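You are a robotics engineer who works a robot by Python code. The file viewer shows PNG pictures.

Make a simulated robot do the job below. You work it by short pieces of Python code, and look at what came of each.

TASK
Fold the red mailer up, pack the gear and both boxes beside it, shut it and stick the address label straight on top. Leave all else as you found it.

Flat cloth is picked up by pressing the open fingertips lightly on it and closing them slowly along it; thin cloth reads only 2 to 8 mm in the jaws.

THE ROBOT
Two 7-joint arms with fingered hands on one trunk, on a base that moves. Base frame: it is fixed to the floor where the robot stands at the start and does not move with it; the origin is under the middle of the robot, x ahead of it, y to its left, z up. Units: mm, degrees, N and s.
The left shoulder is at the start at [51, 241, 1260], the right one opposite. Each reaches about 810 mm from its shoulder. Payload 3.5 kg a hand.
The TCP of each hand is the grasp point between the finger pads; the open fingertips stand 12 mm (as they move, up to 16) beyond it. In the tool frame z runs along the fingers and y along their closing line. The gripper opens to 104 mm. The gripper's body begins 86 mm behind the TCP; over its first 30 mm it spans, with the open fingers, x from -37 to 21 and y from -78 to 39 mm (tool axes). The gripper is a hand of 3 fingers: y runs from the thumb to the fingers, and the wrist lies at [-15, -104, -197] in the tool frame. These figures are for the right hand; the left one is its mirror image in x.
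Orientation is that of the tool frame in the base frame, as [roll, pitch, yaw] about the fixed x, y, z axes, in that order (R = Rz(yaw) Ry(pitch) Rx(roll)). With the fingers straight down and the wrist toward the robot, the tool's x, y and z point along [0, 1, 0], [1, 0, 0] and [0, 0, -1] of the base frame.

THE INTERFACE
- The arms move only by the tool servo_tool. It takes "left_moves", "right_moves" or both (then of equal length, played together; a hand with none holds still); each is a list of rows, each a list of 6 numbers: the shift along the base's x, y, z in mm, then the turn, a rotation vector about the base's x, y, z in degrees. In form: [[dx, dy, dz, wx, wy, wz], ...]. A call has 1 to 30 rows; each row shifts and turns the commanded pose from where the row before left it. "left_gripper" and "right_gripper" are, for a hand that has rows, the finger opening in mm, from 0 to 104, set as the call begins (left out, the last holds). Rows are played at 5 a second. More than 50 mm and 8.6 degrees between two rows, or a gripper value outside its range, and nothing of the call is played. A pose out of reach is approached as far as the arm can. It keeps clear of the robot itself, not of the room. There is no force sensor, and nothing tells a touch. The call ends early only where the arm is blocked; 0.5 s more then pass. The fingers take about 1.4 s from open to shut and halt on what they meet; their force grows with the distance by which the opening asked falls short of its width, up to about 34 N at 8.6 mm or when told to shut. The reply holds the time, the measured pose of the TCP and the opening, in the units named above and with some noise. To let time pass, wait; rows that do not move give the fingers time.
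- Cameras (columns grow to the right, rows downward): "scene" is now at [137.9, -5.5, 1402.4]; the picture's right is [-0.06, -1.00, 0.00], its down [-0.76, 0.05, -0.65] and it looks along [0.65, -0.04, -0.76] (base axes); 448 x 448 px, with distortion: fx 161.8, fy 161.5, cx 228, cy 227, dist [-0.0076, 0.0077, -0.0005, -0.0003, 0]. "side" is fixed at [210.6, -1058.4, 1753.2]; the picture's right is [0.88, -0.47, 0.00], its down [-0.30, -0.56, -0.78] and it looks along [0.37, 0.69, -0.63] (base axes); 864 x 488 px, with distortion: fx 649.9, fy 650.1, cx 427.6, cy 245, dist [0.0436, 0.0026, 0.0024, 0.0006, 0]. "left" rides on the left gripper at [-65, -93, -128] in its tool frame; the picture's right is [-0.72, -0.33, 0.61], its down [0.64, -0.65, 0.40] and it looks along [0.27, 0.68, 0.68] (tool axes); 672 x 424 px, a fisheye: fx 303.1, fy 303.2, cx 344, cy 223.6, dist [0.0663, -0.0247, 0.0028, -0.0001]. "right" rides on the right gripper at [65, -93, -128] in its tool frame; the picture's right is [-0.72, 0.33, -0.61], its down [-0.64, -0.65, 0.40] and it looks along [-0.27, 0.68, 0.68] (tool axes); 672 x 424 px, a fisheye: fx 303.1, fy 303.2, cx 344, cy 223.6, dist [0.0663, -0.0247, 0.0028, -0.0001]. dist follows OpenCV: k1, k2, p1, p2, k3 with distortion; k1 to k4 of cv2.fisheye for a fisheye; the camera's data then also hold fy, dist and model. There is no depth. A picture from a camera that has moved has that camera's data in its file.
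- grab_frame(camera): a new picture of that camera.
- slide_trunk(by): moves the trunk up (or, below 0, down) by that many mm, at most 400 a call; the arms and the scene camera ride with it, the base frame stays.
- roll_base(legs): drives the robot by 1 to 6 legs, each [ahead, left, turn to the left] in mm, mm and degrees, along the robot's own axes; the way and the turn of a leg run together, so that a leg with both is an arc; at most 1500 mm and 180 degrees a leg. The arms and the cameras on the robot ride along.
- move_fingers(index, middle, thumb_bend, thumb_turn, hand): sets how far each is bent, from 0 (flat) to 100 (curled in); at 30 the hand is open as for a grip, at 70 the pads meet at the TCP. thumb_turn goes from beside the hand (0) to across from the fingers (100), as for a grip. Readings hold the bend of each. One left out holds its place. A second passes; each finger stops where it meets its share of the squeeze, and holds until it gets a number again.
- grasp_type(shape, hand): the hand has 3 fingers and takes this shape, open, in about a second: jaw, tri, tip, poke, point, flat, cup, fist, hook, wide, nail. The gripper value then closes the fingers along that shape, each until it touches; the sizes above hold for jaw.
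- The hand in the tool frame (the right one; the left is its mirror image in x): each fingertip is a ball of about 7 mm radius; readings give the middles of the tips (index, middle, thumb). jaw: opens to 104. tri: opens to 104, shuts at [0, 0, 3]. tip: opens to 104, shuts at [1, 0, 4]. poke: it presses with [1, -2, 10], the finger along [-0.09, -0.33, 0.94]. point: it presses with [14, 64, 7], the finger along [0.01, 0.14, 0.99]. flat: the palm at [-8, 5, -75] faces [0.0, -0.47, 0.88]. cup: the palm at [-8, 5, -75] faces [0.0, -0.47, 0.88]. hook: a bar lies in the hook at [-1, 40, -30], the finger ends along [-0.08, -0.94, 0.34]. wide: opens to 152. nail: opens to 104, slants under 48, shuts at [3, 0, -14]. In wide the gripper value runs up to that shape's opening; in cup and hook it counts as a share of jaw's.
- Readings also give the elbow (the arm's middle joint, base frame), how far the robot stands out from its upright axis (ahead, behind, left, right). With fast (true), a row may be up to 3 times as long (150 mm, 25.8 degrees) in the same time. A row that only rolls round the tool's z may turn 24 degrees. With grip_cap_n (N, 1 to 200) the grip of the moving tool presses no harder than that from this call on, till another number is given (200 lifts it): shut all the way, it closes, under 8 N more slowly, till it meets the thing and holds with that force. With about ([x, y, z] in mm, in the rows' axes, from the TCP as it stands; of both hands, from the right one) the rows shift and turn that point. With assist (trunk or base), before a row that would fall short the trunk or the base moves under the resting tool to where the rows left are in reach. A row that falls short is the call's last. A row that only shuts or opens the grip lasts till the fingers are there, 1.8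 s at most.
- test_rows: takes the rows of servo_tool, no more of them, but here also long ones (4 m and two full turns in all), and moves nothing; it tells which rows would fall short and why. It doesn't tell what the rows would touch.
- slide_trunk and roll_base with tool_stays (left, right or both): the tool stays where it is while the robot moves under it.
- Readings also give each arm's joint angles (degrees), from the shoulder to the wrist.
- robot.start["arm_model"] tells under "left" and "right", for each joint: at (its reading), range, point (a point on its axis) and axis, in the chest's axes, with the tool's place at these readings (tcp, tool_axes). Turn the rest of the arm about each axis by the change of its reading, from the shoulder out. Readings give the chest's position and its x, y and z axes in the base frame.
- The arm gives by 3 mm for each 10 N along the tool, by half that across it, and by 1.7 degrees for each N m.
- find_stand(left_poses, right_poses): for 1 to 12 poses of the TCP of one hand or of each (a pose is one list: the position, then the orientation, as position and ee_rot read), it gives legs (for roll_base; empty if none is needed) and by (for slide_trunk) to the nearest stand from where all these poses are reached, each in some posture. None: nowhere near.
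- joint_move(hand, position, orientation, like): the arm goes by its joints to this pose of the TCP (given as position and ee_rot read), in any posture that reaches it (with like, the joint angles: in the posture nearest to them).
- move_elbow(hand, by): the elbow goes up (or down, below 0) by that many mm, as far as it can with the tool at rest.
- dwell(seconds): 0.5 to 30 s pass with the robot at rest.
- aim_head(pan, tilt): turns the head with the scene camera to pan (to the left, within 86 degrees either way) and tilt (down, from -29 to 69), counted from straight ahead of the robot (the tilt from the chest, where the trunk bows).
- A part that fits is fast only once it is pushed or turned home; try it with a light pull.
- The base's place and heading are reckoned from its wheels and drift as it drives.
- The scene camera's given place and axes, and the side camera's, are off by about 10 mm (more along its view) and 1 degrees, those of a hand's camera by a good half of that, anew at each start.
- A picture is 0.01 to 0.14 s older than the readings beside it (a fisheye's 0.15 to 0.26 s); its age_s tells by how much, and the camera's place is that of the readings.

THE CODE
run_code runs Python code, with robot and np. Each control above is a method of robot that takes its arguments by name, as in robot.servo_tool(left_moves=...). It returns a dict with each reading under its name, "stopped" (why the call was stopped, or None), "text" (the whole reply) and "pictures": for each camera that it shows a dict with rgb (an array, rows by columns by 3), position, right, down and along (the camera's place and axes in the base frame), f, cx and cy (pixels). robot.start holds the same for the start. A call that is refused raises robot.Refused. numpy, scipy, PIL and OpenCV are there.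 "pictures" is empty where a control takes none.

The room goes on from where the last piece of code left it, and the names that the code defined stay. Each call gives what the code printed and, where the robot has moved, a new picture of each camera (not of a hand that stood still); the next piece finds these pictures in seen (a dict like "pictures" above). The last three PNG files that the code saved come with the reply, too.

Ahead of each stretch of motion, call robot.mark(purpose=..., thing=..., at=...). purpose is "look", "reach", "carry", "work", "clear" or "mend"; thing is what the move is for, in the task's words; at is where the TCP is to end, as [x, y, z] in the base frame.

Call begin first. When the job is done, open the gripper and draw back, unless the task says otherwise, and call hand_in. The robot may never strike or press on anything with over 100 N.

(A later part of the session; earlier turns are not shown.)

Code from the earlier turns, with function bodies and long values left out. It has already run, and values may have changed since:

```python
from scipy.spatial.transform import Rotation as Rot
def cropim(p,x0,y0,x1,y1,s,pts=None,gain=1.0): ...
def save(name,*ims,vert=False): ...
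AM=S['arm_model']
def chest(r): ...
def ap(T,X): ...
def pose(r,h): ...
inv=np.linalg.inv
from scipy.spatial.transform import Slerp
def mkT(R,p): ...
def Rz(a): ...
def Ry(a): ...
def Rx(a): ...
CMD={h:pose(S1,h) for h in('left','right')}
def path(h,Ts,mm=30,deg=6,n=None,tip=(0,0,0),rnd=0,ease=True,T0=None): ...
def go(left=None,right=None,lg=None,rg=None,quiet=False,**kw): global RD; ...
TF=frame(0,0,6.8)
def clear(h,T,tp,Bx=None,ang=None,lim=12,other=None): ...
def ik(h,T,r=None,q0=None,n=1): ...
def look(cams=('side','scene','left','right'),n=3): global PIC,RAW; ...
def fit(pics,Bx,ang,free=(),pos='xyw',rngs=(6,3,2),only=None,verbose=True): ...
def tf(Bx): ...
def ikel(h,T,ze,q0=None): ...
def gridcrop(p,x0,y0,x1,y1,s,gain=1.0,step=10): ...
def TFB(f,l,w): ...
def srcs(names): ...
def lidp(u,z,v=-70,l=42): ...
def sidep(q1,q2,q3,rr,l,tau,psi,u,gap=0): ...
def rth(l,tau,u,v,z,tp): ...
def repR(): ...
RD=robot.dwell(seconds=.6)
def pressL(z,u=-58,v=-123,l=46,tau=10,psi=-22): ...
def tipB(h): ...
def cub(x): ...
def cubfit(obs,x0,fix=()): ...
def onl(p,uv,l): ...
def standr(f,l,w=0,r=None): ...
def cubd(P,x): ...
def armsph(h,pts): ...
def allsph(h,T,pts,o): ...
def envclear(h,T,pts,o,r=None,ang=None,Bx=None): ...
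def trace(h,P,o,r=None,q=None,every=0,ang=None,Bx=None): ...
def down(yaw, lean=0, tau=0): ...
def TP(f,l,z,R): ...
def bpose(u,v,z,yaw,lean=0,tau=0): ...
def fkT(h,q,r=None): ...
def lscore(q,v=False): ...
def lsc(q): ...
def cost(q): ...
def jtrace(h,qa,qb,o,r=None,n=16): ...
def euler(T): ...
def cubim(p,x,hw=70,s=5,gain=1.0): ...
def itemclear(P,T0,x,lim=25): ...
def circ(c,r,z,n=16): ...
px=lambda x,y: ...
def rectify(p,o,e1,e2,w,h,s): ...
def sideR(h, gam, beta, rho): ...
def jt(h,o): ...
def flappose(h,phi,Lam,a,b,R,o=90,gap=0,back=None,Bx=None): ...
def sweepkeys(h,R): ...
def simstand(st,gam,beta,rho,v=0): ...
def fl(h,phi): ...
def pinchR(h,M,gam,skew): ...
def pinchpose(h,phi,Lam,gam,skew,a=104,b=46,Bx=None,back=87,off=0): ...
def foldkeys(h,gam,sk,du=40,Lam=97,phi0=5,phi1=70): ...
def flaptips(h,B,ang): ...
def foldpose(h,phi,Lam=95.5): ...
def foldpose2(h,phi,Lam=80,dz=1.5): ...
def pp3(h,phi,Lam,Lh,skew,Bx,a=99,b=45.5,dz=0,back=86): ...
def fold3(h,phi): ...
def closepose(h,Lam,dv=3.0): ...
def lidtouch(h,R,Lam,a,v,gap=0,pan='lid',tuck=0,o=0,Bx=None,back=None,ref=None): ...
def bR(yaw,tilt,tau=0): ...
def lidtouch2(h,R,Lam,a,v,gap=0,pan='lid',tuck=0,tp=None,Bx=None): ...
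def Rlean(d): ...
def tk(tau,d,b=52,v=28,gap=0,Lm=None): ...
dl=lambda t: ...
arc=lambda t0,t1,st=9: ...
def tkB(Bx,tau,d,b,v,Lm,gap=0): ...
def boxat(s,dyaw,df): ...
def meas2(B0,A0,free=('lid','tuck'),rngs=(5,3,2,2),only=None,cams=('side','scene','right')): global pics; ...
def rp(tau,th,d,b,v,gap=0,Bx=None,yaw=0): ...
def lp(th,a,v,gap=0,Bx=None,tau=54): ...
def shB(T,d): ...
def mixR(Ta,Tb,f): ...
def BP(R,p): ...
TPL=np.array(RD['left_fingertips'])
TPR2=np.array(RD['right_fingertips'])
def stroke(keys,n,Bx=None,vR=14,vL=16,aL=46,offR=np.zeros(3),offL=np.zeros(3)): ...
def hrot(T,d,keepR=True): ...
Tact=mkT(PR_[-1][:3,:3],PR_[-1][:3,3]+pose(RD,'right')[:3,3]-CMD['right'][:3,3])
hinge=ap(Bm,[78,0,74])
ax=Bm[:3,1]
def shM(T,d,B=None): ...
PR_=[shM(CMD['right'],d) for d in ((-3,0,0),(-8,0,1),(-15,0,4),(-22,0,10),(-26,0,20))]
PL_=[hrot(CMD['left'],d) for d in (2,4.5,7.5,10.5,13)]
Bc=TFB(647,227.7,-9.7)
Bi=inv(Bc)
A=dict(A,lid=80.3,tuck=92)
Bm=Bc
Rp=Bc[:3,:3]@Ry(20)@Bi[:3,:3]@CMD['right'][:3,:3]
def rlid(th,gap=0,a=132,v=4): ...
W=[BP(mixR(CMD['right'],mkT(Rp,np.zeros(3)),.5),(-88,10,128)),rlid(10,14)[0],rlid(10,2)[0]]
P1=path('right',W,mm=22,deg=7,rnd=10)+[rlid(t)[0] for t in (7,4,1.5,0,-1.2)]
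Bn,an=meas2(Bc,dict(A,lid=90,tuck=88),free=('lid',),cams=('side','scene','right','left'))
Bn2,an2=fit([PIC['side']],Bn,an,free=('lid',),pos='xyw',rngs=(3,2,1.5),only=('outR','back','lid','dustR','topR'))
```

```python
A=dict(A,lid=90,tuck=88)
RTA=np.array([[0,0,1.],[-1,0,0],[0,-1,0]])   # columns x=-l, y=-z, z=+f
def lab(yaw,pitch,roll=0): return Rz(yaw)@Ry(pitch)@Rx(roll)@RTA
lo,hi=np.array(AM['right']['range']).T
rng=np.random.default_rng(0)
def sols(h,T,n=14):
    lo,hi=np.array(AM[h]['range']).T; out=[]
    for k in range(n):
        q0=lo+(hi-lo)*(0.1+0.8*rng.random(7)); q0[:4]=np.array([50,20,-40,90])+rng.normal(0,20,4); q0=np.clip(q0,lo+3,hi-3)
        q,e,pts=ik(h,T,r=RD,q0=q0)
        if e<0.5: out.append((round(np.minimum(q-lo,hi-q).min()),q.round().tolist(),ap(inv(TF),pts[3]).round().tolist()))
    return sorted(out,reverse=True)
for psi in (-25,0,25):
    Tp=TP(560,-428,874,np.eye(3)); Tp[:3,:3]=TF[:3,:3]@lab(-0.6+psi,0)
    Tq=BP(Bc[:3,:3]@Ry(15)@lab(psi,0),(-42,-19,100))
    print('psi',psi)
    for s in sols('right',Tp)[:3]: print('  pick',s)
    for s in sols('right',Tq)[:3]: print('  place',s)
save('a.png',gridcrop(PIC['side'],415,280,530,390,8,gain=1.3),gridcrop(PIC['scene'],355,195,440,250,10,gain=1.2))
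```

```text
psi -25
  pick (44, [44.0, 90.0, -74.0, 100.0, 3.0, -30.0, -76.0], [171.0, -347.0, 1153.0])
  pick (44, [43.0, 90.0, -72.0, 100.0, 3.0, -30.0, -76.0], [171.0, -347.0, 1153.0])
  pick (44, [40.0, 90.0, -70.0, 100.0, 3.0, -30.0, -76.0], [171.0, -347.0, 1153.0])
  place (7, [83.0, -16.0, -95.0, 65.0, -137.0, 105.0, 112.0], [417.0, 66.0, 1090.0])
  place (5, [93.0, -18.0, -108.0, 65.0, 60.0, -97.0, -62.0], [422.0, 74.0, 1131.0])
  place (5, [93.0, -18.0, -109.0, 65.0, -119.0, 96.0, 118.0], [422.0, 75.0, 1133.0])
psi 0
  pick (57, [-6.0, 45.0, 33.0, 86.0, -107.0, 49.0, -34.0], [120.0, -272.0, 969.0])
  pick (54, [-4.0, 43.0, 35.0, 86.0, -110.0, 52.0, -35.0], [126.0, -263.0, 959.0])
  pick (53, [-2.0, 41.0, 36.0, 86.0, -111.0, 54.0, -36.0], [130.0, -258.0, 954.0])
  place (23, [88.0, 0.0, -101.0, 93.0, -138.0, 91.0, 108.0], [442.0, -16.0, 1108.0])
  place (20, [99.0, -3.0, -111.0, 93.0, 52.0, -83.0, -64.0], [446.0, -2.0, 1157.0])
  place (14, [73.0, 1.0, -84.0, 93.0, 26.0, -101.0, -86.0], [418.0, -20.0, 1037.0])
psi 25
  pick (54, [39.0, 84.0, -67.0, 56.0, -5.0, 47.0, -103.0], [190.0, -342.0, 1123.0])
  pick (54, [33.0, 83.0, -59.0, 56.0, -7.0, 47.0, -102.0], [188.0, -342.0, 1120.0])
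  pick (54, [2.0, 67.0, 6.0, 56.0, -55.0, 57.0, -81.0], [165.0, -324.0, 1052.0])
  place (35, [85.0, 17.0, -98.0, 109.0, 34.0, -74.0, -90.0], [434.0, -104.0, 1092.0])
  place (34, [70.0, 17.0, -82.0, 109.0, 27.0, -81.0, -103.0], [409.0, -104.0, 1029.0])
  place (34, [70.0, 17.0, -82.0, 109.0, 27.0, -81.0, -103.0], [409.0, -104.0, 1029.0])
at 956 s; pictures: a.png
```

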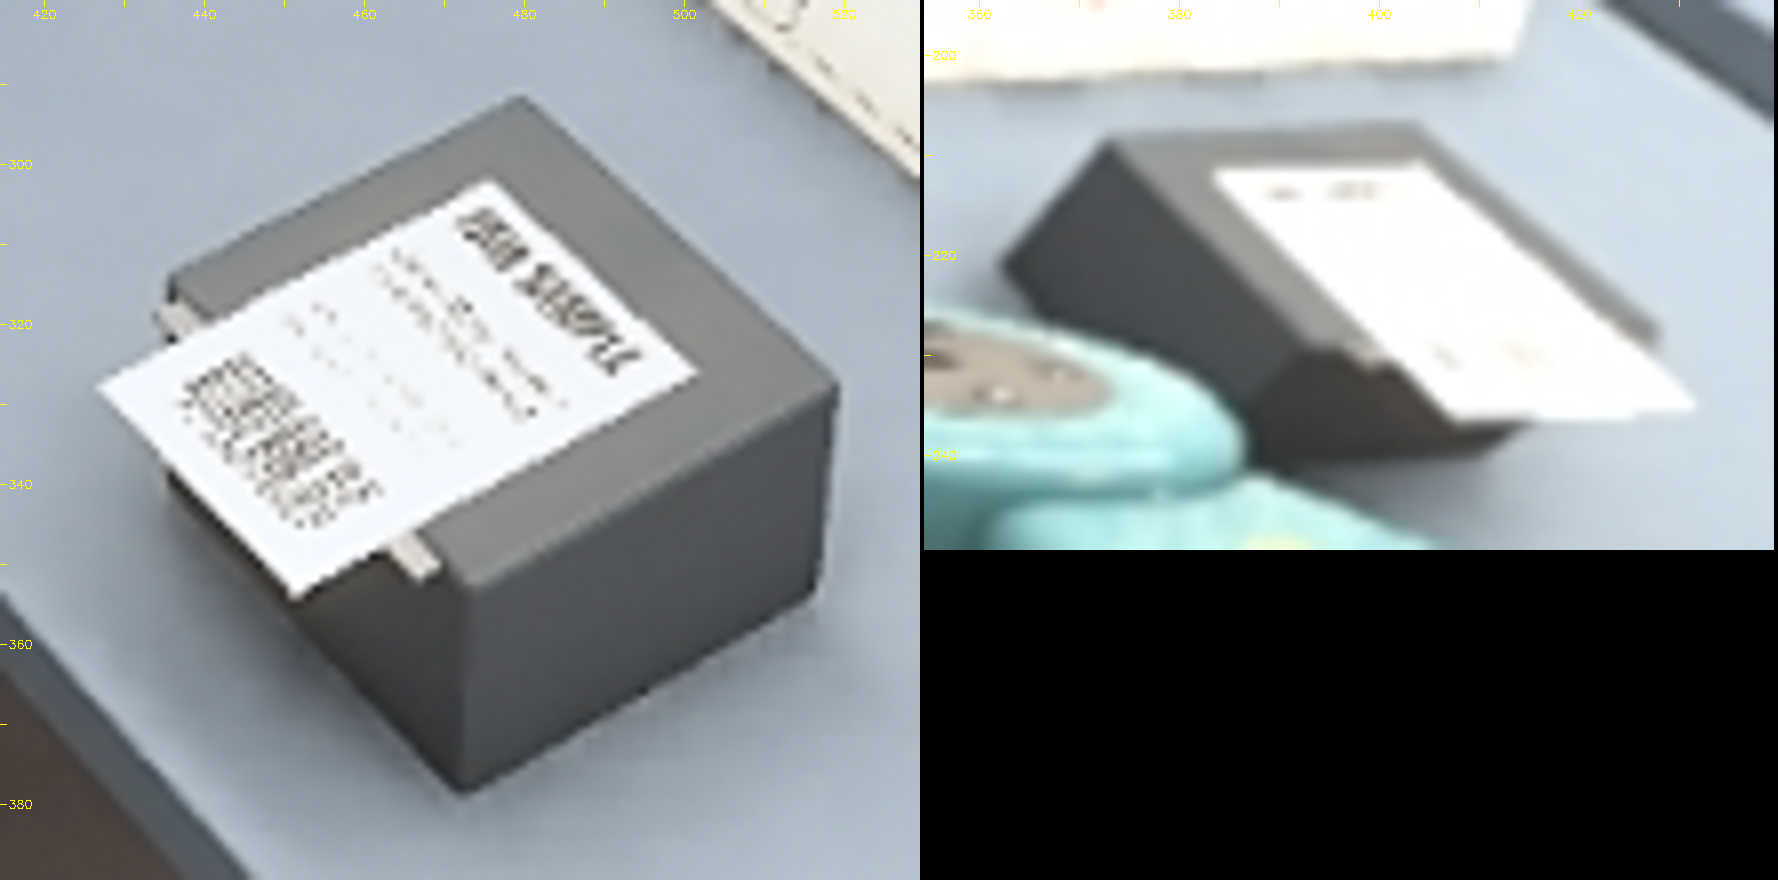

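```python
def TT(f,l,z,R): return mkT(TF[:3,:3]@R,ap(TF,np.array([f,l,z],float)))
T0=CMD['right']; Rt0=TF[:3,:3].T@T0[:3,:3]; print(Rt0.round(2), ap(inv(TF),T0[:3,3]).round())
def rollz(R,a): return R@Rz(a)
for psi in (-15,-8,0,10):
  for sg in (-1,):
    Rg=lab(-0.6+psi,0)
    # decompose: swing of the z axis + roll
    Rg_=Rg@Rz(-sg*170)
    Ws=[shB(T0,(-4,-4,30))]
    for f,p in ((.2,(575,130,950)),(.4,(565,20,965)),(.6,(550,-110,960)),(.8,(525,-270,930)),(1,(490,-415,885))):
        R=Slerp([0,1],Rot.from_matrix([Rt0,Rg_]))(f).as_matrix()@Rz(sg*170*f); Ws.append(TT(*p,R))
    Ws.append(TT(560,-428,874,Rg))
    P=path('right',Ws,mm=40,deg=8,rnd=25)
    print('psi',psi); q=trace('right',P,20,every=4)
    Tq=BP(Bc[:3,:3]@Ry(15)@lab(psi,0),(-42,-19,100))
    Ws=[TT(550,-428,900,Rg),TT(545,-300,935,lab(psi-3,3)),TT(570,50,945,lab(psi-8,10)),shB(Tq,(-5,0,25)),Tq]
    P2=path('right',Ws,mm=40,deg=8,rnd=25,T0=P[-1]); q=trace('right',P2,0,q=q,every=4)
```

```text
05.] 0.0 (463, 'upper', 'front') (248, 'middle3')
4 elb [ 152. -348. 1151.] wr [ 370. -204. 1052.] q [ 113.   95. -130.  130.   18.  -53.  -96.] 0.0 (345, 'flange', 'outR') (270, 'middle3')
8 elb [ 320. -295. 1175.] wr [ 390.  -47. 1066.] q [ 106.   60. -124.  138.   25.  -83.  -67.] 0.0 (200, 'palm', 'outR') (294, 'index3')
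12 elb [ 429. -156. 1167.] wr [ 411.  110. 1080.] q [ 101.   27. -111.  125.   44.  -98.  -54.] 0.0 (65, 'middle1', 'outR') (377, 'index3')
16 elb [ 446.   -4. 1146.] wr [ 447.  267. 1079.] q [  96.   -2. -104.   92.   54.  -99.  -60.] 0.0 (21, 'middle1', 'front') (483, 'index3')
18 elb [ 435.   38. 1127.] wr [ 462.  307. 1052.] q [  92.  -10. -105.   78.   53.  -95.  -64.] 0.0 (-7, 'middle1', 'lid') (505, 'index3')
right 19 ikerr 0.0 margin [ 57.  13.  13.   6. 110.  15.  63.] |q6|min 18.0 maxstep 11.0 q [  92.  -10. -105.   78.   53.  -95.  -64.] {'printer': (17, 'middle3', 0), 'table': (52, 'middle1', 0), 'box': (-7, 'middle1', 'lid', 18)}
psi -8
0 elb [ 415.  -53. 1029.] wr [ 410.  227. 1041.] q [ 71.   7. -88. 105.  -0. -97.  75.] 0.0 (12, 'thumb3', 'lid') (438, 'upper')
4 elb [ 398. -196. 1090.] wr [ 395.   83. 1067.] q [ 82.  36. -95. 130.   2. -78.  56.] 0.0 (53, 'thumb3', 'inR') (444, 'upper')
8 elb [ 314. -298. 1150.] wr [ 396.  -38. 1085.] q [  95.   62. -106.  138.    7.  -47.   26.] 0.0 (92, 'index3', 'topR') (386, 'thumb3')
12 elb [ 204. -343. 1167.] wr [ 389. -145. 1096.] q [ 113.   85. -122.  136.   38.  -26.  -37.] 0.0 (168, 'middle1', 'topR') (326, 'thumb3')
16 elb [ 110. -346. 1150.] wr [ 363. -247. 1081.] q [ 108.  103. -117.  128.   71.  -28. -112.] 0.0 (286, 'middle1', 'topR') (290, 'index3')
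20 elb [  68. -338. 1149.] wr [ 320. -331. 1029.] q [ 103.  111. -121.  115.   62.  -18. -143.] 0.0 (436, 'middle1', 'topR') (296, 'middle3')
24 elb [ 141. -347. 1140.] wr [ 367. -383.  979.] q [ 121.   97. -147.   92.   19.   -6. -109.] 0.0 (463, 'upper', 'front') (233, 'middle3')
right 25 ikerr 0.0 margin [46. 30.  0.  6. 90. 18. 26.] |q6|min 6.0 maxstep 31.0 q [ 121.   97. -147.   92.   19.   -6. -109.] {'printer': (7, 'middle3', 24), 'table': (22, 'middle1', 24), 'box': (12, 'thumb3', 'lid', 0)}
0 elb [ 126. -348. 1150.] wr [ 360. -378.  999.] q [ 104.   99. -127.   96.   33.   -8. -123.] 0.0 (463, 'upper', 'front') (249, 'middle3')
4 elb [ 130. -348. 1148.] wr [ 363. -226. 1052.] q [ 110.   99. -126.  128.   22.  -44. -106.] 0.0 (360, 'palm', 'outR') (271, 'middle3')
8 elb [ 292. -312. 1169.] wr [ 382.  -68. 1066.] q [ 105.   67. -123.  139.   22.  -76.  -76.] 0.0 (210, 'palm', 'outR') (293, 'index3')
12 elb [ 420. -177. 1163.] wr [ 402.   90. 1080.] q [ 100.   31. -111.  129.   39.  -95.  -60.] 0.0 (69, 'middle1', 'outR') (376, 'index3')
16 elb [ 448.  -27. 1143.] wr [ 437.  246. 1080.] q [  95.    2. -103.   99.   50.  -97.  -63.] 0.0 (22, 'middle1', 'front') (476, 'upper')
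18 elb [ 440.   14. 1125.] wr [ 452.  285. 1054.] q [  92.   -6. -104.   86.   49.  -93.  -66.] 0.0 (-5, 'middle2', 'tuck') (492, 'upper')
right 19 ikerr 0.0 margin [ 60.  17.  20.   5. 114.  18.  49.] |q6|min 8.0 maxstep 10.0 q [  92.   -6. -104.   86.   49.  -93.  -66.] {'printer': (18, 'middle3', 0), 'table': (52, 'middle1', 0), 'box': (-5, 'middle2', 'tuck', 18)}
psi 0
0 elb [ 415.  -53. 1029.] wr [ 410.  227. 1041.] q [ 71.   7. -88. 105.  -0. -97.  75.] 0.0 (12, 'thumb3', 'tuck') (438, 'upper')
4 elb [ 397. -195. 1088.] wr [ 397.   84. 1066.] q [ 81.  36. -95. 130.   2. -77.  57.] 0.0 (52, 'thumb3', 'inR') (444, 'fore')
8 elb [ 315. -297. 1147.] wr [ 399.  -38. 1082.] q [  94.   62. -106.  137.    6.  -44.   29.] 0.0 (87, 'index3', 'topR') (391, 'thumb3')
12 elb [ 211. -342. 1172.] wr [ 396. -146. 1093.] q [ 118.   83. -128.  134.   40.  -21.  -37.] 0.0 (159, 'index1', 'outR') (331, 'thumb3')
16 elb [ 117. -346. 1140.] wr [ 373. -249. 1085.] q [ 119.  102. -125.  126.   87.  -30. -124.] 0.0 (265, 'middle1', 'outR') (295, 'index3')
20 elb [  61. -332. 1118.] wr [ 331. -339. 1043.] q [ 119.  114. -128.  113.   90.  -29. -172.] 0.1 (408, 'middle1', 'topR') (294, 'middle3')
24 elb [ 149. -349. 1173.] wr [ 344. -407.  981.] q [  50.   96.  -86.   90.   54.    9. -143.] 0.0 (463, 'upper', 'front') (253, 'middle3')
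25 elb [ 161. -348. 1162.] wr [ 363. -411.  978.] q [  47.   93.  -80.   86.   41.    8. -130.] 0.0 (463, 'upper', 'front') (234, 'middle3')
right 26 ikerr 6.1 margin [50. 30. 18.  7. 72. 18.  0.] |q6|min 8.0 maxstep 34.0 q [  47.   93.  -80.   86.   41.    8. -130.] {'printer': (8, 'middle3', 25), 'table': (23, 'middle1', 25), 'box': (12, 'thumb3', 'tuck', 0)}
0 elb [ 150. -349. 1179.] wr [ 356. -406.  999.] q [  46.   97.  -79.   90.   40.    7. -128.] 0.0 (463, 'upper', 'front') (250, 'middle3')
4 elb [ 126. -348. 1177.] wr [ 357. -252. 1052.] q [  75.  100.  -95.  126.   23.  -31. -109.] 0.0 (372, 'middle1', 'topR') (273, 'middle3')
8 elb [ 243. -331. 1131.] wr [ 376.  -93. 1066.] q [ 77.  76. -93. 140.  21. -69. -94.] 0.0 (219, 'middle1', 'outR') (293, 'index3')
12 elb [ 385. -213. 1085.] wr [ 395.   66. 1080.] q [ 79.  40. -90. 133.  27. -98. -83.] 0.0 (74, 'middle1', 'outR') (376, 'index3')
16 elb [ 432.  -59. 1069.] wr [ 429.  220. 1081.] q [  79.    9.  -88.  105.   32. -103.  -81.] 0.0 (22, 'middle1', 'front') (440, 'fore')
18 elb [ 428.  -21. 1059.] wr [ 444.  259. 1055.] q [ 77.   1. -89.  93.  31. -98. -81.] 0.0 (-5, 'middle2', 'lid') (456, 'upper')
right 19 ikerr 0.0 margin [ 91.  24.  52.   4. 124.  11.  44.] |q6|min 3.0 maxstep 18.0 q [ 77.   1. -89.  93.  31. -98. -81.] {'printer': (20, 'middle3', 0), 'table': (52, 'middle1', 0), 'box': (-5, 'middle2', 'lid', 18)}
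psi 10
0 elb [ 415.  -54. 1029.] wr [ 410.  226. 1041.] q [ 71.   7. -88. 105.  -0. -97.  75.] 0.0 (12, 'thumb3', 'lid') (438, 'fore')
4 elb [ 394. -202. 1089.] wr [ 398.   77. 1065.] q [ 81.  37. -95. 130.   2. -73.  57.] 0.0 (51, 'thumb3', 'lid') (447, 'upper')
8 elb [ 306. -303. 1150.] wr [ 404.  -51. 1080.] q [  95.   64. -107.  136.    5.  -37.   29.] 0.0 (87, 'index3', 'outR') (390, 'thumb3')
12 elb [ 210. -342. 1184.] wr [ 404. -163. 1091.] q [ 136.   82. -147.  131.   61.  -12.  -57.] 0.0 (162, 'index2', 'outR') (330, 'thumb3')
16 elb [ 113. -341. 1110.] wr [ 382. -270. 1083.] q [ 138.  106. -139.  121.  101.  -39. -144.] 0.0 (270, 'middle1', 'topR') (295, 'thumb3')
20 elb [  69. -336. 1127.] wr [ 339. -333. 1051.] q [ 116.  112. -125.  114.   90.  -31. -172.] 25.3 (411, 'middle2', 'outR') (295, 'index3')
24 elb [ 163. -348. 1174.] wr [ 344. -442.  981.] q [  21.   95.  -60.   80.   29.   23. -121.] 0.0 (463, 'upper', 'front') (254, 'index3')
25 elb [ 169. -348. 1156.] wr [ 363. -445.  978.] q [  23.   91.  -57.   76.   15.   23. -109.] 0.0 (463, 'upper', 'front') (234, 'index3')
right 26 ikerr 31.2 margin [22. 26.  0.  8. 62. 18.  0.] |q6|min 3.0 maxstep 56.0 q [  23.   91.  -57.   76.   15.   23. -109.] {'printer': (8, 'index3', 25), 'table': (23, 'middle1', 25), 'box': (12, 'thumb3', 'lid', 0)}
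0 elb [ 162. -348. 1179.] wr [ 356. -440.  999.] q [  24.   96.  -59.   81.   20.   22. -112.] 0.0 (463, 'upper', 'front') (250, 'index3')
4 elb [ 133. -346. 1210.] wr [ 356. -285. 1052.] q [  45.  103.  -70.  120.   25.  -14. -113.] 0.0 (373, 'middle3', 'outR') (273, 'index3')
8 elb [ 204. -340. 1126.] wr [ 373. -125. 1066.] q [  51.   82.  -65.  138.   24.  -56. -109.] 0.0 (224, 'middle2', 'topR') (292, 'index3')
12 elb [ 337. -234. 1028.] wr [ 391.   36. 1080.] q [  60.   44.  -69.  136.   22.  -94. -105.] 0.0 (80, 'middle1', 'outR') (376, 'index3')
16 elb [ 400.  -82. 1006.] wr [ 424.  187. 1081.] q [  65.   13.  -73.  112.   20. -102. -101.] 0.0 (23, 'middle1', 'front') (429, 'upper')
18 elb [ 398.  -47. 1000.] wr [ 438.  225. 1055.] q [  64.    6.  -76.  101.   18.  -97. -100.] 0.0 (-5, 'middle1', 'front') (442, 'upper')
right 19 ikerr 0.0 margin [ 90.  29.  71.   4. 136.  13.  55.] |q6|min 5.0 maxstep 12.0 q [  64.    6.  -76.  101.   18.  -97. -100.] {'printer': (19, 'index3', 0), 'table': (52, 'middle1', 0), 'box': (-5, 'middle1', 'front', 18)}
at 956 s; pictures: none, as the robot has not moved
```

```python
def trunkr(dz,r=None):
    r=r or RD; c,Rch=chest(r); o=dict(r); o['chest position']=c+np.array([0,0,dz])-TF[:3,0]*20*dz/90; o['chest axes']=(Rch@Ry(-4*dz/90)).T; return o
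def topick(psi,end,bul=0,T0=None):
    T0=CMD['right'] if T0 is None else T0; Rt0=TF[:3,:3].T@T0[:3,:3]
    Rg=lab(-0.6+psi,0); Rg_=Rg@Rz(170); Ws=[shB(T0,(-2,-4,32))]
    for f,p in ((.18,(590+bul*.5,125,945)),(.4,(590+bul,10,955)),(.62,(575+bul,-120,950)),(.84,(535+bul*.5,-265,925)),(1,end)):
        R=Slerp([0,1],Rot.from_matrix([Rt0,Rg_]))(f).as_matrix()@Rz(-170*f); Ws.append(TT(*p,R))
    return path('right',Ws,mm=40,deg=8,rnd=25,T0=T0),Rg
for dz in (0,90):
  rr=trunkr(dz)
  for psi in (-22,-12):
    P,Rg=topick(psi,(495,-405,885),bul=30); P=P+path('right',[TT(560,-428,874,Rg)],mm=20,T0=P[-1])
    print('dz',dz,'psi',psi); q=trace('right',P,20,r=rr,every=6)
    Tq=BP(Bc[:3,:3]@Ry(17)@lab(psi,0),(-42,-19,103))
    Ws=[TT(555,-428,905,Rg),TT(570,-300,930,lab(psi-3,3)),TT(595,0,945,lab(psi-8,10)),shB(Tq,(-5,0,25)),Tq]
    P2=path('right',Ws,mm=40,deg=8,rnd=25,T0=P[-1]); q=trace('right',P2,0,q=q,r=rr,every=0)
```

```text
dz 0 psi -22
0 elb [ 416.  -52. 1030.] wr [ 413.  227. 1042.] q [ 71.   7. -88. 104.  -0. -97.  75.] 0.0 (12, 'thumb3', 'lid') (438, 'fore')
6 elb [ 367. -250. 1125.] wr [ 433.   17. 1073.] q [ 89.  48. -99. 128.   7. -60.  40.] 0.0 (66, 'index3', 'topR') (382, 'thumb3')
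12 elb [ 261. -326. 1183.] wr [ 437. -129. 1090.] q [ 115.   73. -125.  127.   29.  -32.  -24.] 0.0 (161, 'middle1', 'topR') (275, 'thumb3')
18 elb [ 124. -347. 1140.] wr [ 368. -240. 1052.] q [ 118.  100. -132.  126.   33.  -38.  -93.] 0.0 (341, 'middle1', 'outR') (263, 'middle3')
24 elb [ 103. -342. 1126.] wr [ 344. -324.  985.] q [ 121.  105. -143.  108.    9.  -29.  -97.] 0.0 (442, 'wrist', 'outR') (271, 'middle3')
27 elb [ 161. -348. 1147.] wr [ 384. -338.  978.] q [ 119.   92. -147.   99.    3.  -26.  -81.] 0.0 (438, 'wrist', 'outR') (231, 'middle3')
right 28 ikerr 0.0 margin [ 47.  30.   0.  16. 126.  18.  71.] |q6|min 26.0 maxstep 14.0 q [ 119.   92. -147.   99.    3.  -26.  -81.] {'printer': (4, 'middle3', 27), 'table': (22, 'middle1', 27), 'box': (12, 'thumb3', 'lid', 0)}
right 19 ikerr 0.0 margin [ 52.   8.   8.  14. 101.  17.  74.] |q6|min 28.0 maxstep 12.0 q [  95.  -15. -108.   69.   62.  -95.  -63.] {'printer': (14, 'middle3', 0), 'table': (53, 'middle1', 0), 'box': (-4, 'middle1', 'lid', 18)}
dz 0 psi -12
0 elb [ 415.  -52. 1029.] wr [ 413.  228. 1041.] q [ 71.   7. -88. 104.  -0. -97.  75.] 0.0 (12, 'thumb3', 'lid') (438, 'fore')
6 elb [ 365. -251. 1122.] wr [ 433.   15. 1070.] q [ 88.  49. -99. 127.   6. -57.  42.] 0.0 (65, 'index3', 'topR') (388, 'thumb3')
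12 elb [ 264. -324. 1192.] wr [ 442. -135. 1087.] q [ 120.   72. -131.  125.   28.  -23.  -20.] 0.0 (152, 'middle1', 'outR') (281, 'thumb3')
18 elb [ 123. -345. 1127.] wr [ 378. -249. 1064.] q [ 131.  102. -140.  123.   54.  -34. -112.] 0.0 (318, 'middle1', 'topR') (259, 'middle3')
24 elb [  61. -329. 1102.] wr [ 315. -351.  988.] q [ 124.  115. -141.  107.   35.  -19. -137.] 0.0 (463, 'upper', 'front') (289, 'middle3')
28 elb [ 144. -347. 1141.] wr [ 371. -370.  978.] q [ 121.   96. -147.   94.    8.  -12.  -95.] 0.0 (463, 'upper', 'front') (232, 'middle3')
right 29 ikerr 0.0 margin [ 34.  30.   0.  17. 109.  18.  34.] |q6|min 12.0 maxstep 21.0 q [ 121.   96. -147.   94.    8.  -12.  -95.] {'printer': (6, 'middle3', 28), 'table': (22, 'middle1', 28), 'box': (12, 'thumb3', 'lid', 0)}
right 19 ikerr 0.0 margin [ 59.  15.  16.  12. 108.  19.  58.] |q6|min 14.0 maxstep 10.0 q [  94.   -8. -105.   81.   55.  -93.  -66.] {'printer': (16, 'middle3', 0), 'table': (53, 'middle1', 0), 'box': (-2, 'middle1', 'lid', 18)}
dz 90 psi -22
0 elb [ 379.  -46. 1093.] wr [ 413.  227. 1042.] q [ 62.   6. -95.  90.  -6. -84.  83.] 0.0 (12, 'thumb3', 'lid') (499, 'upper')
6 elb [ 362. -225. 1194.] wr [ 433.   17. 1073.] q [  81.   42. -112.  114.  -10.  -53.   55.] 0.0 (66, 'index3', 'topR') (382, 'thumb3')
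12 elb [ 302. -293. 1272.] wr [ 437. -129. 1090.] q [ 106.   59. -141.  114.  -11.  -28.   18.] 0.0 (161, 'middle1', 'topR') (275, 'thumb3')
18 elb [ 196. -341. 1249.] wr [ 368. -240. 1052.] q [ 106.   81. -147.  112.   -6.  -30.  -45.] 0.0 (341, 'middle1', 'outR') (263, 'middle3')
24 elb [ 208. -336. 1229.] wr [ 344. -324.  985.] q [  90.   78. -146.   91.  -30.  -34.  -33.] 0.0 (442, 'wrist', 'outR') (271, 'middle3')
27 elb [ 242. -323. 1220.] wr [ 384. -338.  978.] q [  86.   70. -143.   80.  -30.  -30.  -27.] 0.0 (438, 'wrist', 'outR') (231, 'middle3')
right 28 ikerr 0.0 margin [ 59.  29.   0.  29. 134.  31.  89.] |q6|min 26.0 maxstep 16.0 q [  86.   70. -143.   80.  -30.  -30.  -27.] {'printer': (4, 'middle3', 27), 'table': (22, 'middle1', 27), 'box': (12, 'thumb3', 'lid', 0)}
right 19 ikerr 0.0 margin [ 68.   2.   0.  28. 107.  27. 104.] |q6|min 29.0 maxstep 14.0 q [  79.  -21. -115.   49.   56.  -84.  -68.] {'printer': (14, 'middle3', 0), 'table': (53, 'middle1', 0), 'box': (-4, 'middle1', 'lid', 18)}
dz 90 psi -12
0 elb [ 379.  -45. 1093.] wr [ 413.  228. 1041.] q [ 62.   6. -95.  90.  -6. -84.  83.] 0.0 (12, 'thumb3', 'lid') (499, 'upper')
6 elb [ 360. -227. 1190.] wr [ 433.   15. 1070.] q [  81.   42. -111.  114.  -12.  -51.   58.] 0.0 (65, 'index3', 'topR') (388, 'thumb3')
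12 elb [ 297. -297. 1263.] wr [ 442. -135. 1087.] q [ 103.   60. -137.  112.  -19.  -21.   26.] 0.0 (152, 'middle1', 'outR') (281, 'thumb3')
18 elb [ 192. -342. 1251.] wr [ 378. -249. 1064.] q [ 109.   82. -147.  110.   -2.  -17.  -48.] 0.0 (318, 'middle1', 'topR') (259, 'middle3')
24 elb [ 179. -343. 1232.] wr [ 315. -351.  988.] q [  90.   83. -147.   90.  -53.  -28.  -22.] 0.0 (478, 'wrist', 'outR') (289, 'middle3')
28 elb [ 232. -327. 1218.] wr [ 371. -370.  978.] q [  84.   72. -143.   75.  -58.  -25.   -7.] 0.0 (472, 'wrist', 'outR') (232, 'middle3')
right 29 ikerr 0.0 margin [ 59.  29.   0.  30. 106.  31.  89.] |q6|min 16.0 maxstep 20.0 q [  84.   72. -143.   75.  -58.  -25.   -7.] {'printer': (6, 'middle3', 28), 'table': (22, 'middle1', 28), 'box': (12, 'thumb3', 'lid', 0)}
right 19 ikerr 0.0 margin [ 66.  10.   0.  26. 111.  32. 106.] |q6|min 22.0 maxstep 25.0 q [  82.  -13. -115.   65.   52.  -80.  -66.] {'printer': (16, 'middle3', 0), 'table': (53, 'middle1', 0), 'box': (-2, 'middle1', 'lid', 18)}
at 956 s; pictures: none, as the robot has not moved
```

```python
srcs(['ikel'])
for psi in (-25,-15,-5):
    Rg=lab(-0.6+psi,0); Tp=TT(560,-428,874,Rg)
    seen_=[]
    for q3 in (-70,-50,-30,-10,10):
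      for q5,q6,q7 in ((0,-30,-90),(60,-40,-150),(-60,-40,-40),(-100,-40,30),(100,-40,-170)):
        q,e,pts=ik('right',Tp,r=RD,q0=[30+q3*-0.2,60,q3,95,q5,q6,q7])
        if e<0.5 and q[5]<0 and not any(np.abs(q-s).max()<12 for s in seen_):
            seen_.append(q); print(psi,q.round(),'el',ap(inv(TF),pts[3]).round())
```

```text
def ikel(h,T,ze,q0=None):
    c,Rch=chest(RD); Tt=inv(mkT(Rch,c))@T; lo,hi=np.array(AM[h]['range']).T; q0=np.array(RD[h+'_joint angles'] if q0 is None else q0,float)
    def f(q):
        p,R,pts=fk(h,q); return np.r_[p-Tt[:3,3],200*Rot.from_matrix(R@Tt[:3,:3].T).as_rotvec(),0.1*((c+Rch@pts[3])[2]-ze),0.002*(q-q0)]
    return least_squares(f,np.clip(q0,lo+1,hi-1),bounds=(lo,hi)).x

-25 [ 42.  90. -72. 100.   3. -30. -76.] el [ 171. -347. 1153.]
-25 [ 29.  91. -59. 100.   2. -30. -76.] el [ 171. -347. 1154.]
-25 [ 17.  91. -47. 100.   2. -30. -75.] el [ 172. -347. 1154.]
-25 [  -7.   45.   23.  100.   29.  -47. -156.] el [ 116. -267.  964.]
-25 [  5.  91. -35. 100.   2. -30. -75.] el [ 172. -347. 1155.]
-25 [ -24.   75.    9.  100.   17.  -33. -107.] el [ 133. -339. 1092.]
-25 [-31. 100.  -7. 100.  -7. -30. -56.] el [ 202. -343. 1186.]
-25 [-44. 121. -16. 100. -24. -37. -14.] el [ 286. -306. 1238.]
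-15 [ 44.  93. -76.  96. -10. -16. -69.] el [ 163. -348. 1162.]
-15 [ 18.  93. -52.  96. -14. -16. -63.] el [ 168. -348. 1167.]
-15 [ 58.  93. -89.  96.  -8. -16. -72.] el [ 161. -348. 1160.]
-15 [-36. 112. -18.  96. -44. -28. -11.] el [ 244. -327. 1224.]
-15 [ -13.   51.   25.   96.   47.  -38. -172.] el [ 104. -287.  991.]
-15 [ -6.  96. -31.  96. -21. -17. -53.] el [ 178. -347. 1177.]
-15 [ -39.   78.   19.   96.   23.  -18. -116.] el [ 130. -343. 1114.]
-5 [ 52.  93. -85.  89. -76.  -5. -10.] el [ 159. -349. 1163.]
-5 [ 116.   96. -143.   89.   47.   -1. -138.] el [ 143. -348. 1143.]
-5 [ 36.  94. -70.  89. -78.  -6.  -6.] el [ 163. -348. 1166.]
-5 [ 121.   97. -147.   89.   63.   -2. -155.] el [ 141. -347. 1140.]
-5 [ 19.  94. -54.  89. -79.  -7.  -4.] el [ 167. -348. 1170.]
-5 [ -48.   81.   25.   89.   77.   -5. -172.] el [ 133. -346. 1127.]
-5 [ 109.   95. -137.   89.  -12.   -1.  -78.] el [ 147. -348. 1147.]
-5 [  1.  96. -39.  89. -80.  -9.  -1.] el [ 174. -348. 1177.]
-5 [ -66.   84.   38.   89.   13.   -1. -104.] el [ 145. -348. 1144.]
at 956 s; pictures: none, as the robot has not moved
```

```python
qn=ik('right',shB(CMD['right'],(-6,-10,70)),r=RD)[0]; print(qn.round())
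for psi in (0,10,20):
  for ze in (950,1000):
    Rg=lab(-0.6+psi,0); Tp=TT(560,-428,874,Rg); Tpre=mkT(Tp[:3,:3],Tp[:3,3]-TF[:3,0]*75+[0,0,15])
    qp=ikel('right',Tpre,ze,q0=[-6,45,33,86,-107,49,-34]); print('psi',psi,'ze',ze,qp.round())
    jtrace('right',qn,qp,20)
    q=trace('right',path('right',[Tp],T0=Tpre,mm=20),20,q=qp)
    Tq=BP(Bc[:3,:3]@Ry(17)@lab(psi,0),(-42,-19,103))
    Ws=[TT(555,-428,905,Rg),TT(570,-300,930,lab(psi-3,3)),TT(595,0,945,lab(psi-8,10)),shB(Tq,(-5,0,25)),Tq]
    P2=path('right',Ws,mm=40,deg=8,rnd=25,T0=Tp); q=trace('right',P2,0,q=q,every=6 if (psi,ze)==(10,950) else 0)
qp=ikel('right',TT(485,-428,889,lab(9.4,0)),950,q0=[-6,45,33,86,-107,49,-34])
for t in np.linspace(0,1,9):
    T,p=fkT('right',qn+(qp-qn)*t,RD); print(ap(inv(TF),T[:3,3]).round(),ap(inv(TF),p[3]).round(),(TF[:3,:3].T@T[:3,2]).round(2))
```

```text
[  75.    7.  -83.  109.    4. -102.   72.]
psi 0 ze 950 [ -15.   36.   50.   97. -107.   59.  -39.]
{'printer': (29, 'index3', 14), 'table': (59, 'middle1', 14), 'box': (60, 'thumb3', 'lid', 0)}
right 5 ikerr 0.0 margin [ 52.  60.  99.  49.  52.  56. 134.] |q6|min 55.0 maxstep 4.0 q [  -1.   40.   37.   86. -112.   55.  -37.] {'printer': (8, 'middle3', 4), 'table': (23, 'middle1', 4)}
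right 19 ikerr 0.0 margin [62. 22. 75. 10.  0.  5. 89.] |q6|min 57.0 maxstep 19.0 q [  63.   -1.  -72.   93. -164.  105.   83.] {'printer': (17, 'middle3', 0), 'table': (53, 'middle1', 0), 'box': (0, 'middle2', 'tuck', 18)}
psi 0 ze 1000 [-29.  45.  46.  97. -97.  45. -35.]
{'printer': (19, 'index3', 13), 'table': (40, 'cam', 9), 'box': (59, 'cam', 'topR', 6)}
right 5 ikerr 0.0 margin [ 39.  69. 104.  49.  63.  71. 138.] |q6|min 41.0 maxstep 5.0 q [ -12.   52.   29.   86. -101.   41.  -31.] {'printer': (8, 'middle3', 4), 'table': (23, 'middle1', 4)}
right 19 ikerr 0.0 margin [49. 22. 75. 10.  0.  5. 89.] |q6|min 43.0 maxstep 18.0 q [  63.   -1.  -72.   93. -164.  105.   83.] {'printer': (17, 'middle3', 0), 'table': (53, 'middle1', 0), 'box': (0, 'middle2', 'tuck', 18)}
psi 10 ze 950 [ -10.   38.   53.   88. -100.   70.  -54.]
{'printer': (26, 'index1', 13), 'table': (59, 'middle1', 14), 'box': (60, 'thumb3', 'lid', 0)}
right 5 ikerr 0.0 margin [ 58.  61.  96.  58.  60.  46. 118.] |q6|min 65.0 maxstep 4.0 q [   4.   42.   39.   76. -104.   65.  -54.] {'printer': (8, 'index3', 4), 'table': (23, 'middle1', 4)}
0 elb [ 148. -264.  959.] wr [ 360. -442. 1000.] q [   3.   43.   41.   80. -105.   66.  -50.] 0.0 (457, 'upper', 'front') (246, 'index3')
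6 elb [ 152. -204.  911.] wr [ 391. -206. 1057.] q [   4.   30.   21.  127. -141.   78.   -1.] 0.0 (295, 'middle3', 'outR') (249, 'index3')
12 elb [ 309. -190.  958.] wr [ 421.   34. 1083.] q [  42.   33.  -45.  130. -164.   98.   54.] 0.0 (78, 'middle1', 'topR') (358, 'index3')
18 elb [388. -39. 986.] wr [ 444.  224. 1064.] q [  60.    4.  -69.  101. -164.  100.   74.] 0.0 (-1, 'middle1', 'front') (448, 'upper')
right 19 ikerr 0.0 margin [65. 27. 78. 10.  0. 10. 98.] |q6|min 66.0 maxstep 18.0 q [  60.    4.  -69.  101. -164.  100.   74.] {'printer': (17, 'index3', 0), 'table': (53, 'middle1', 0), 'box': (-1, 'middle1', 'front', 18)}
psi 10 ze 1000 [-25.  47.  46.  88. -85.  54. -53.]
{'card': (146, 'index3', 9), 'printer': (4, 'index3', 13), 'table': (34, 'cam', 9), 'box': (60, 'thumb3', 'lid', 0)}
right 5 ikerr 0.0 margin [ 43.  71. 103.  58.  77.  62. 119.] |q6|min 50.0 maxstep 5.0 q [ -7.  53.  29.  76. -87.  50. -52.] {'printer': (8, 'index3', 4), 'table': (23, 'middle1', 4)}
right 19 ikerr 0.0 margin [50. 27. 78. 10.  0. 10. 98.] |q6|min 49.0 maxstep 16.0 q [  60.    4.  -69.  101. -164.  100.   74.] {'printer': (17, 'index3', 0), 'table': (53, 'middle1', 0), 'box': (-1, 'middle1', 'front', 18)}
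psi 20 ze 950 [   0.   39.   55.   77. -101.   84.  -67.]
{'printer': (16, 'index1', 13), 'table': (61, 'middle1', 14), 'box': (60, 'thumb3', 'lid', 0)}
right 5 ikerr 0.0 margin [ 68.  63.  94.  62.  59.  32. 103.] |q6|min 78.0 maxstep 4.0 q [  15.   42.   42.   64. -105.   78.  -69.] {'printer': (7, 'index3', 4), 'table': (23, 'middle1', 4)}
right 19 ikerr 0.0 margin [ 72.  31.  84.  11.   0.  16. 107.] |q6|min 79.0 maxstep 15.0 q [  54.    8.  -63.  106. -164.   93.   63.] {'printer': (16, 'index3', 0), 'table': (54, 'middle1', 0), 'box': (0, 'middle1', 'front', 18)}
psi 20 ze 1000 [-18.  50.  45.  77. -80.  66. -67.]
{'card': (127, 'index3', 9), 'printer': (-7, 'index2', 13), 'table': (39, 'cam', 9), 'box': (57, 'cam', 'outR', 5)}
right 5 ikerr 0.0 margin [ 51.  74. 104.  62.  82.  50. 104.] |q6|min 62.0 maxstep 6.0 q [  3.  54.  27.  64. -82.  62. -68.] {'printer': (7, 'index3', 4), 'table': (23, 'middle1', 4)}
right 19 ikerr 0.0 margin [ 54.  31.  84.  11.   0.  16. 108.] |q6|min 56.0 maxstep 13.0 q [  54.    8.  -63.  106. -164.   93.   63.] {'printer': (16, 'index3', 0), 'table': (54, 'middle1', 0), 'box': (0, 'middle1', 'front', 18)}
[585. 234. 955.] [ 425.  -51. 1048.] [ 0.44 -0.12 -0.89]
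[ 656.  230. 1003.] [ 401.  -74. 1007.] [ 0.6   0.04 -0.8 ]
[ 724.  153. 1045.] [370. -99. 971.] [ 0.8  -0.04 -0.6 ]
[ 761.   34. 1064.] [ 331. -125.  942.] [ 0.9  -0.27 -0.33]
[ 758.  -89. 1062.] [ 286. -152.  922.] [ 0.87 -0.49 -0.  ]
[ 724. -193. 1039.] [ 238. -178.  912.] [ 0.8  -0.5   0.32]
[ 671. -277.  997.] [ 187. -204.  914.] [ 0.82 -0.3   0.48]
[ 595. -353.  940.] [ 138. -227.  927.] [ 0.93 -0.03  0.37]
[ 485. -428.  889.] [  94. -248.  950.] [ 0.99  0.16 -0.  ]
at 956 s; pictures: none, as the robot has not moved
```

```python
PR_=path('right',[shB(CMD['right'],(0,0,12)),shB(CMD['right'],(-3,-8,42))],mm=16,rnd=5)
PL_=path('left',[shB(CMD['left'],(0,2,12)),shB(CMD['left'],(-4,25,50))],n=len(PR_),rnd=5)
robot.mark(purpose='clear',thing='lid of the red mailer',at=[float(x) for x in PR_[-1][:3,3]])
r=go(left=PL_,right=PR_)
Bn,an=meas2(Bc,dict(A,lid=90,tuck=88),free=('lid',),rngs=(3,2,2),cams=('side','scene','right','left'))
save('c.png',cropim(PIC['side'],270,130,380,230,7,gain=1.2),cropim(PIC['right'],100,100,480,424,2.4,gain=1.6))
```

```text
t 957.6 stopped None base [46.4, 197.1, 7.5] chest [101.0, 207.9, 1172.0]
  left [640.4, 343.6, 944.2] [-137.8, 29.4, 147.2] open 0.0 jaw bend [70.0, 72.0, 72.0, 100.0] q [68.1, 22.2, -46.0, 80.3, 59.5, -82.3, 88.8] elb [332.5, 574.2, 1038.5]
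  right [556.7, 304.6, 927.1] [155.0, 10.4, 102.6] open 0.0 jaw bend [72.0, 71.0, 73.0, 100.0] q [72.8, 6.9, -86.3, 106.1, 1.8, -99.5, 74.9] elb [421.6, -0.3, 1038.0]
  err left [-0.1 -1.4 -1.4] [ 0.2 -0.   0. ]
  err right [0.5 0.7 0.1] [ 0.   0.1 -0.3]
fit {'x': np.float64(0.4), 'y': np.float64(-0.2), 'w': np.float64(0.0), 'lid': np.float64(0.0)} sd [0.1 0.2 0.1 0.4] n [385, 333, 116, 101] med 0.81 {'back': 90, 'lid': np.float64(90.0), 'ebL': 90, 'ebR': 90, 'front': 86.5, 'efL': 90, 'efR': 90, 'outL': 90, 'topL': 86, 'inL': 94, 'outR': 90, 'topR': 86, 'inR': 94, 'dustL': 88, 'dustR': 87, 'tuck': 88}
(array([647.3, 227.5, 803.2]), array([ 0.  ,  0.  , -9.68]))
left [[ 28.5  37.5 139.8]
 [ 15.8  44.6 135.4]
 [ 21.1  39.6 140.3]]
right [[-62.9   4.1 120.2]
 [-51.7 -12.3 123.3]
 [-55.2  -2.3 127. ]]
at 958 s; pictures: scene, right, left, side, a.png, b.png, c.png
```

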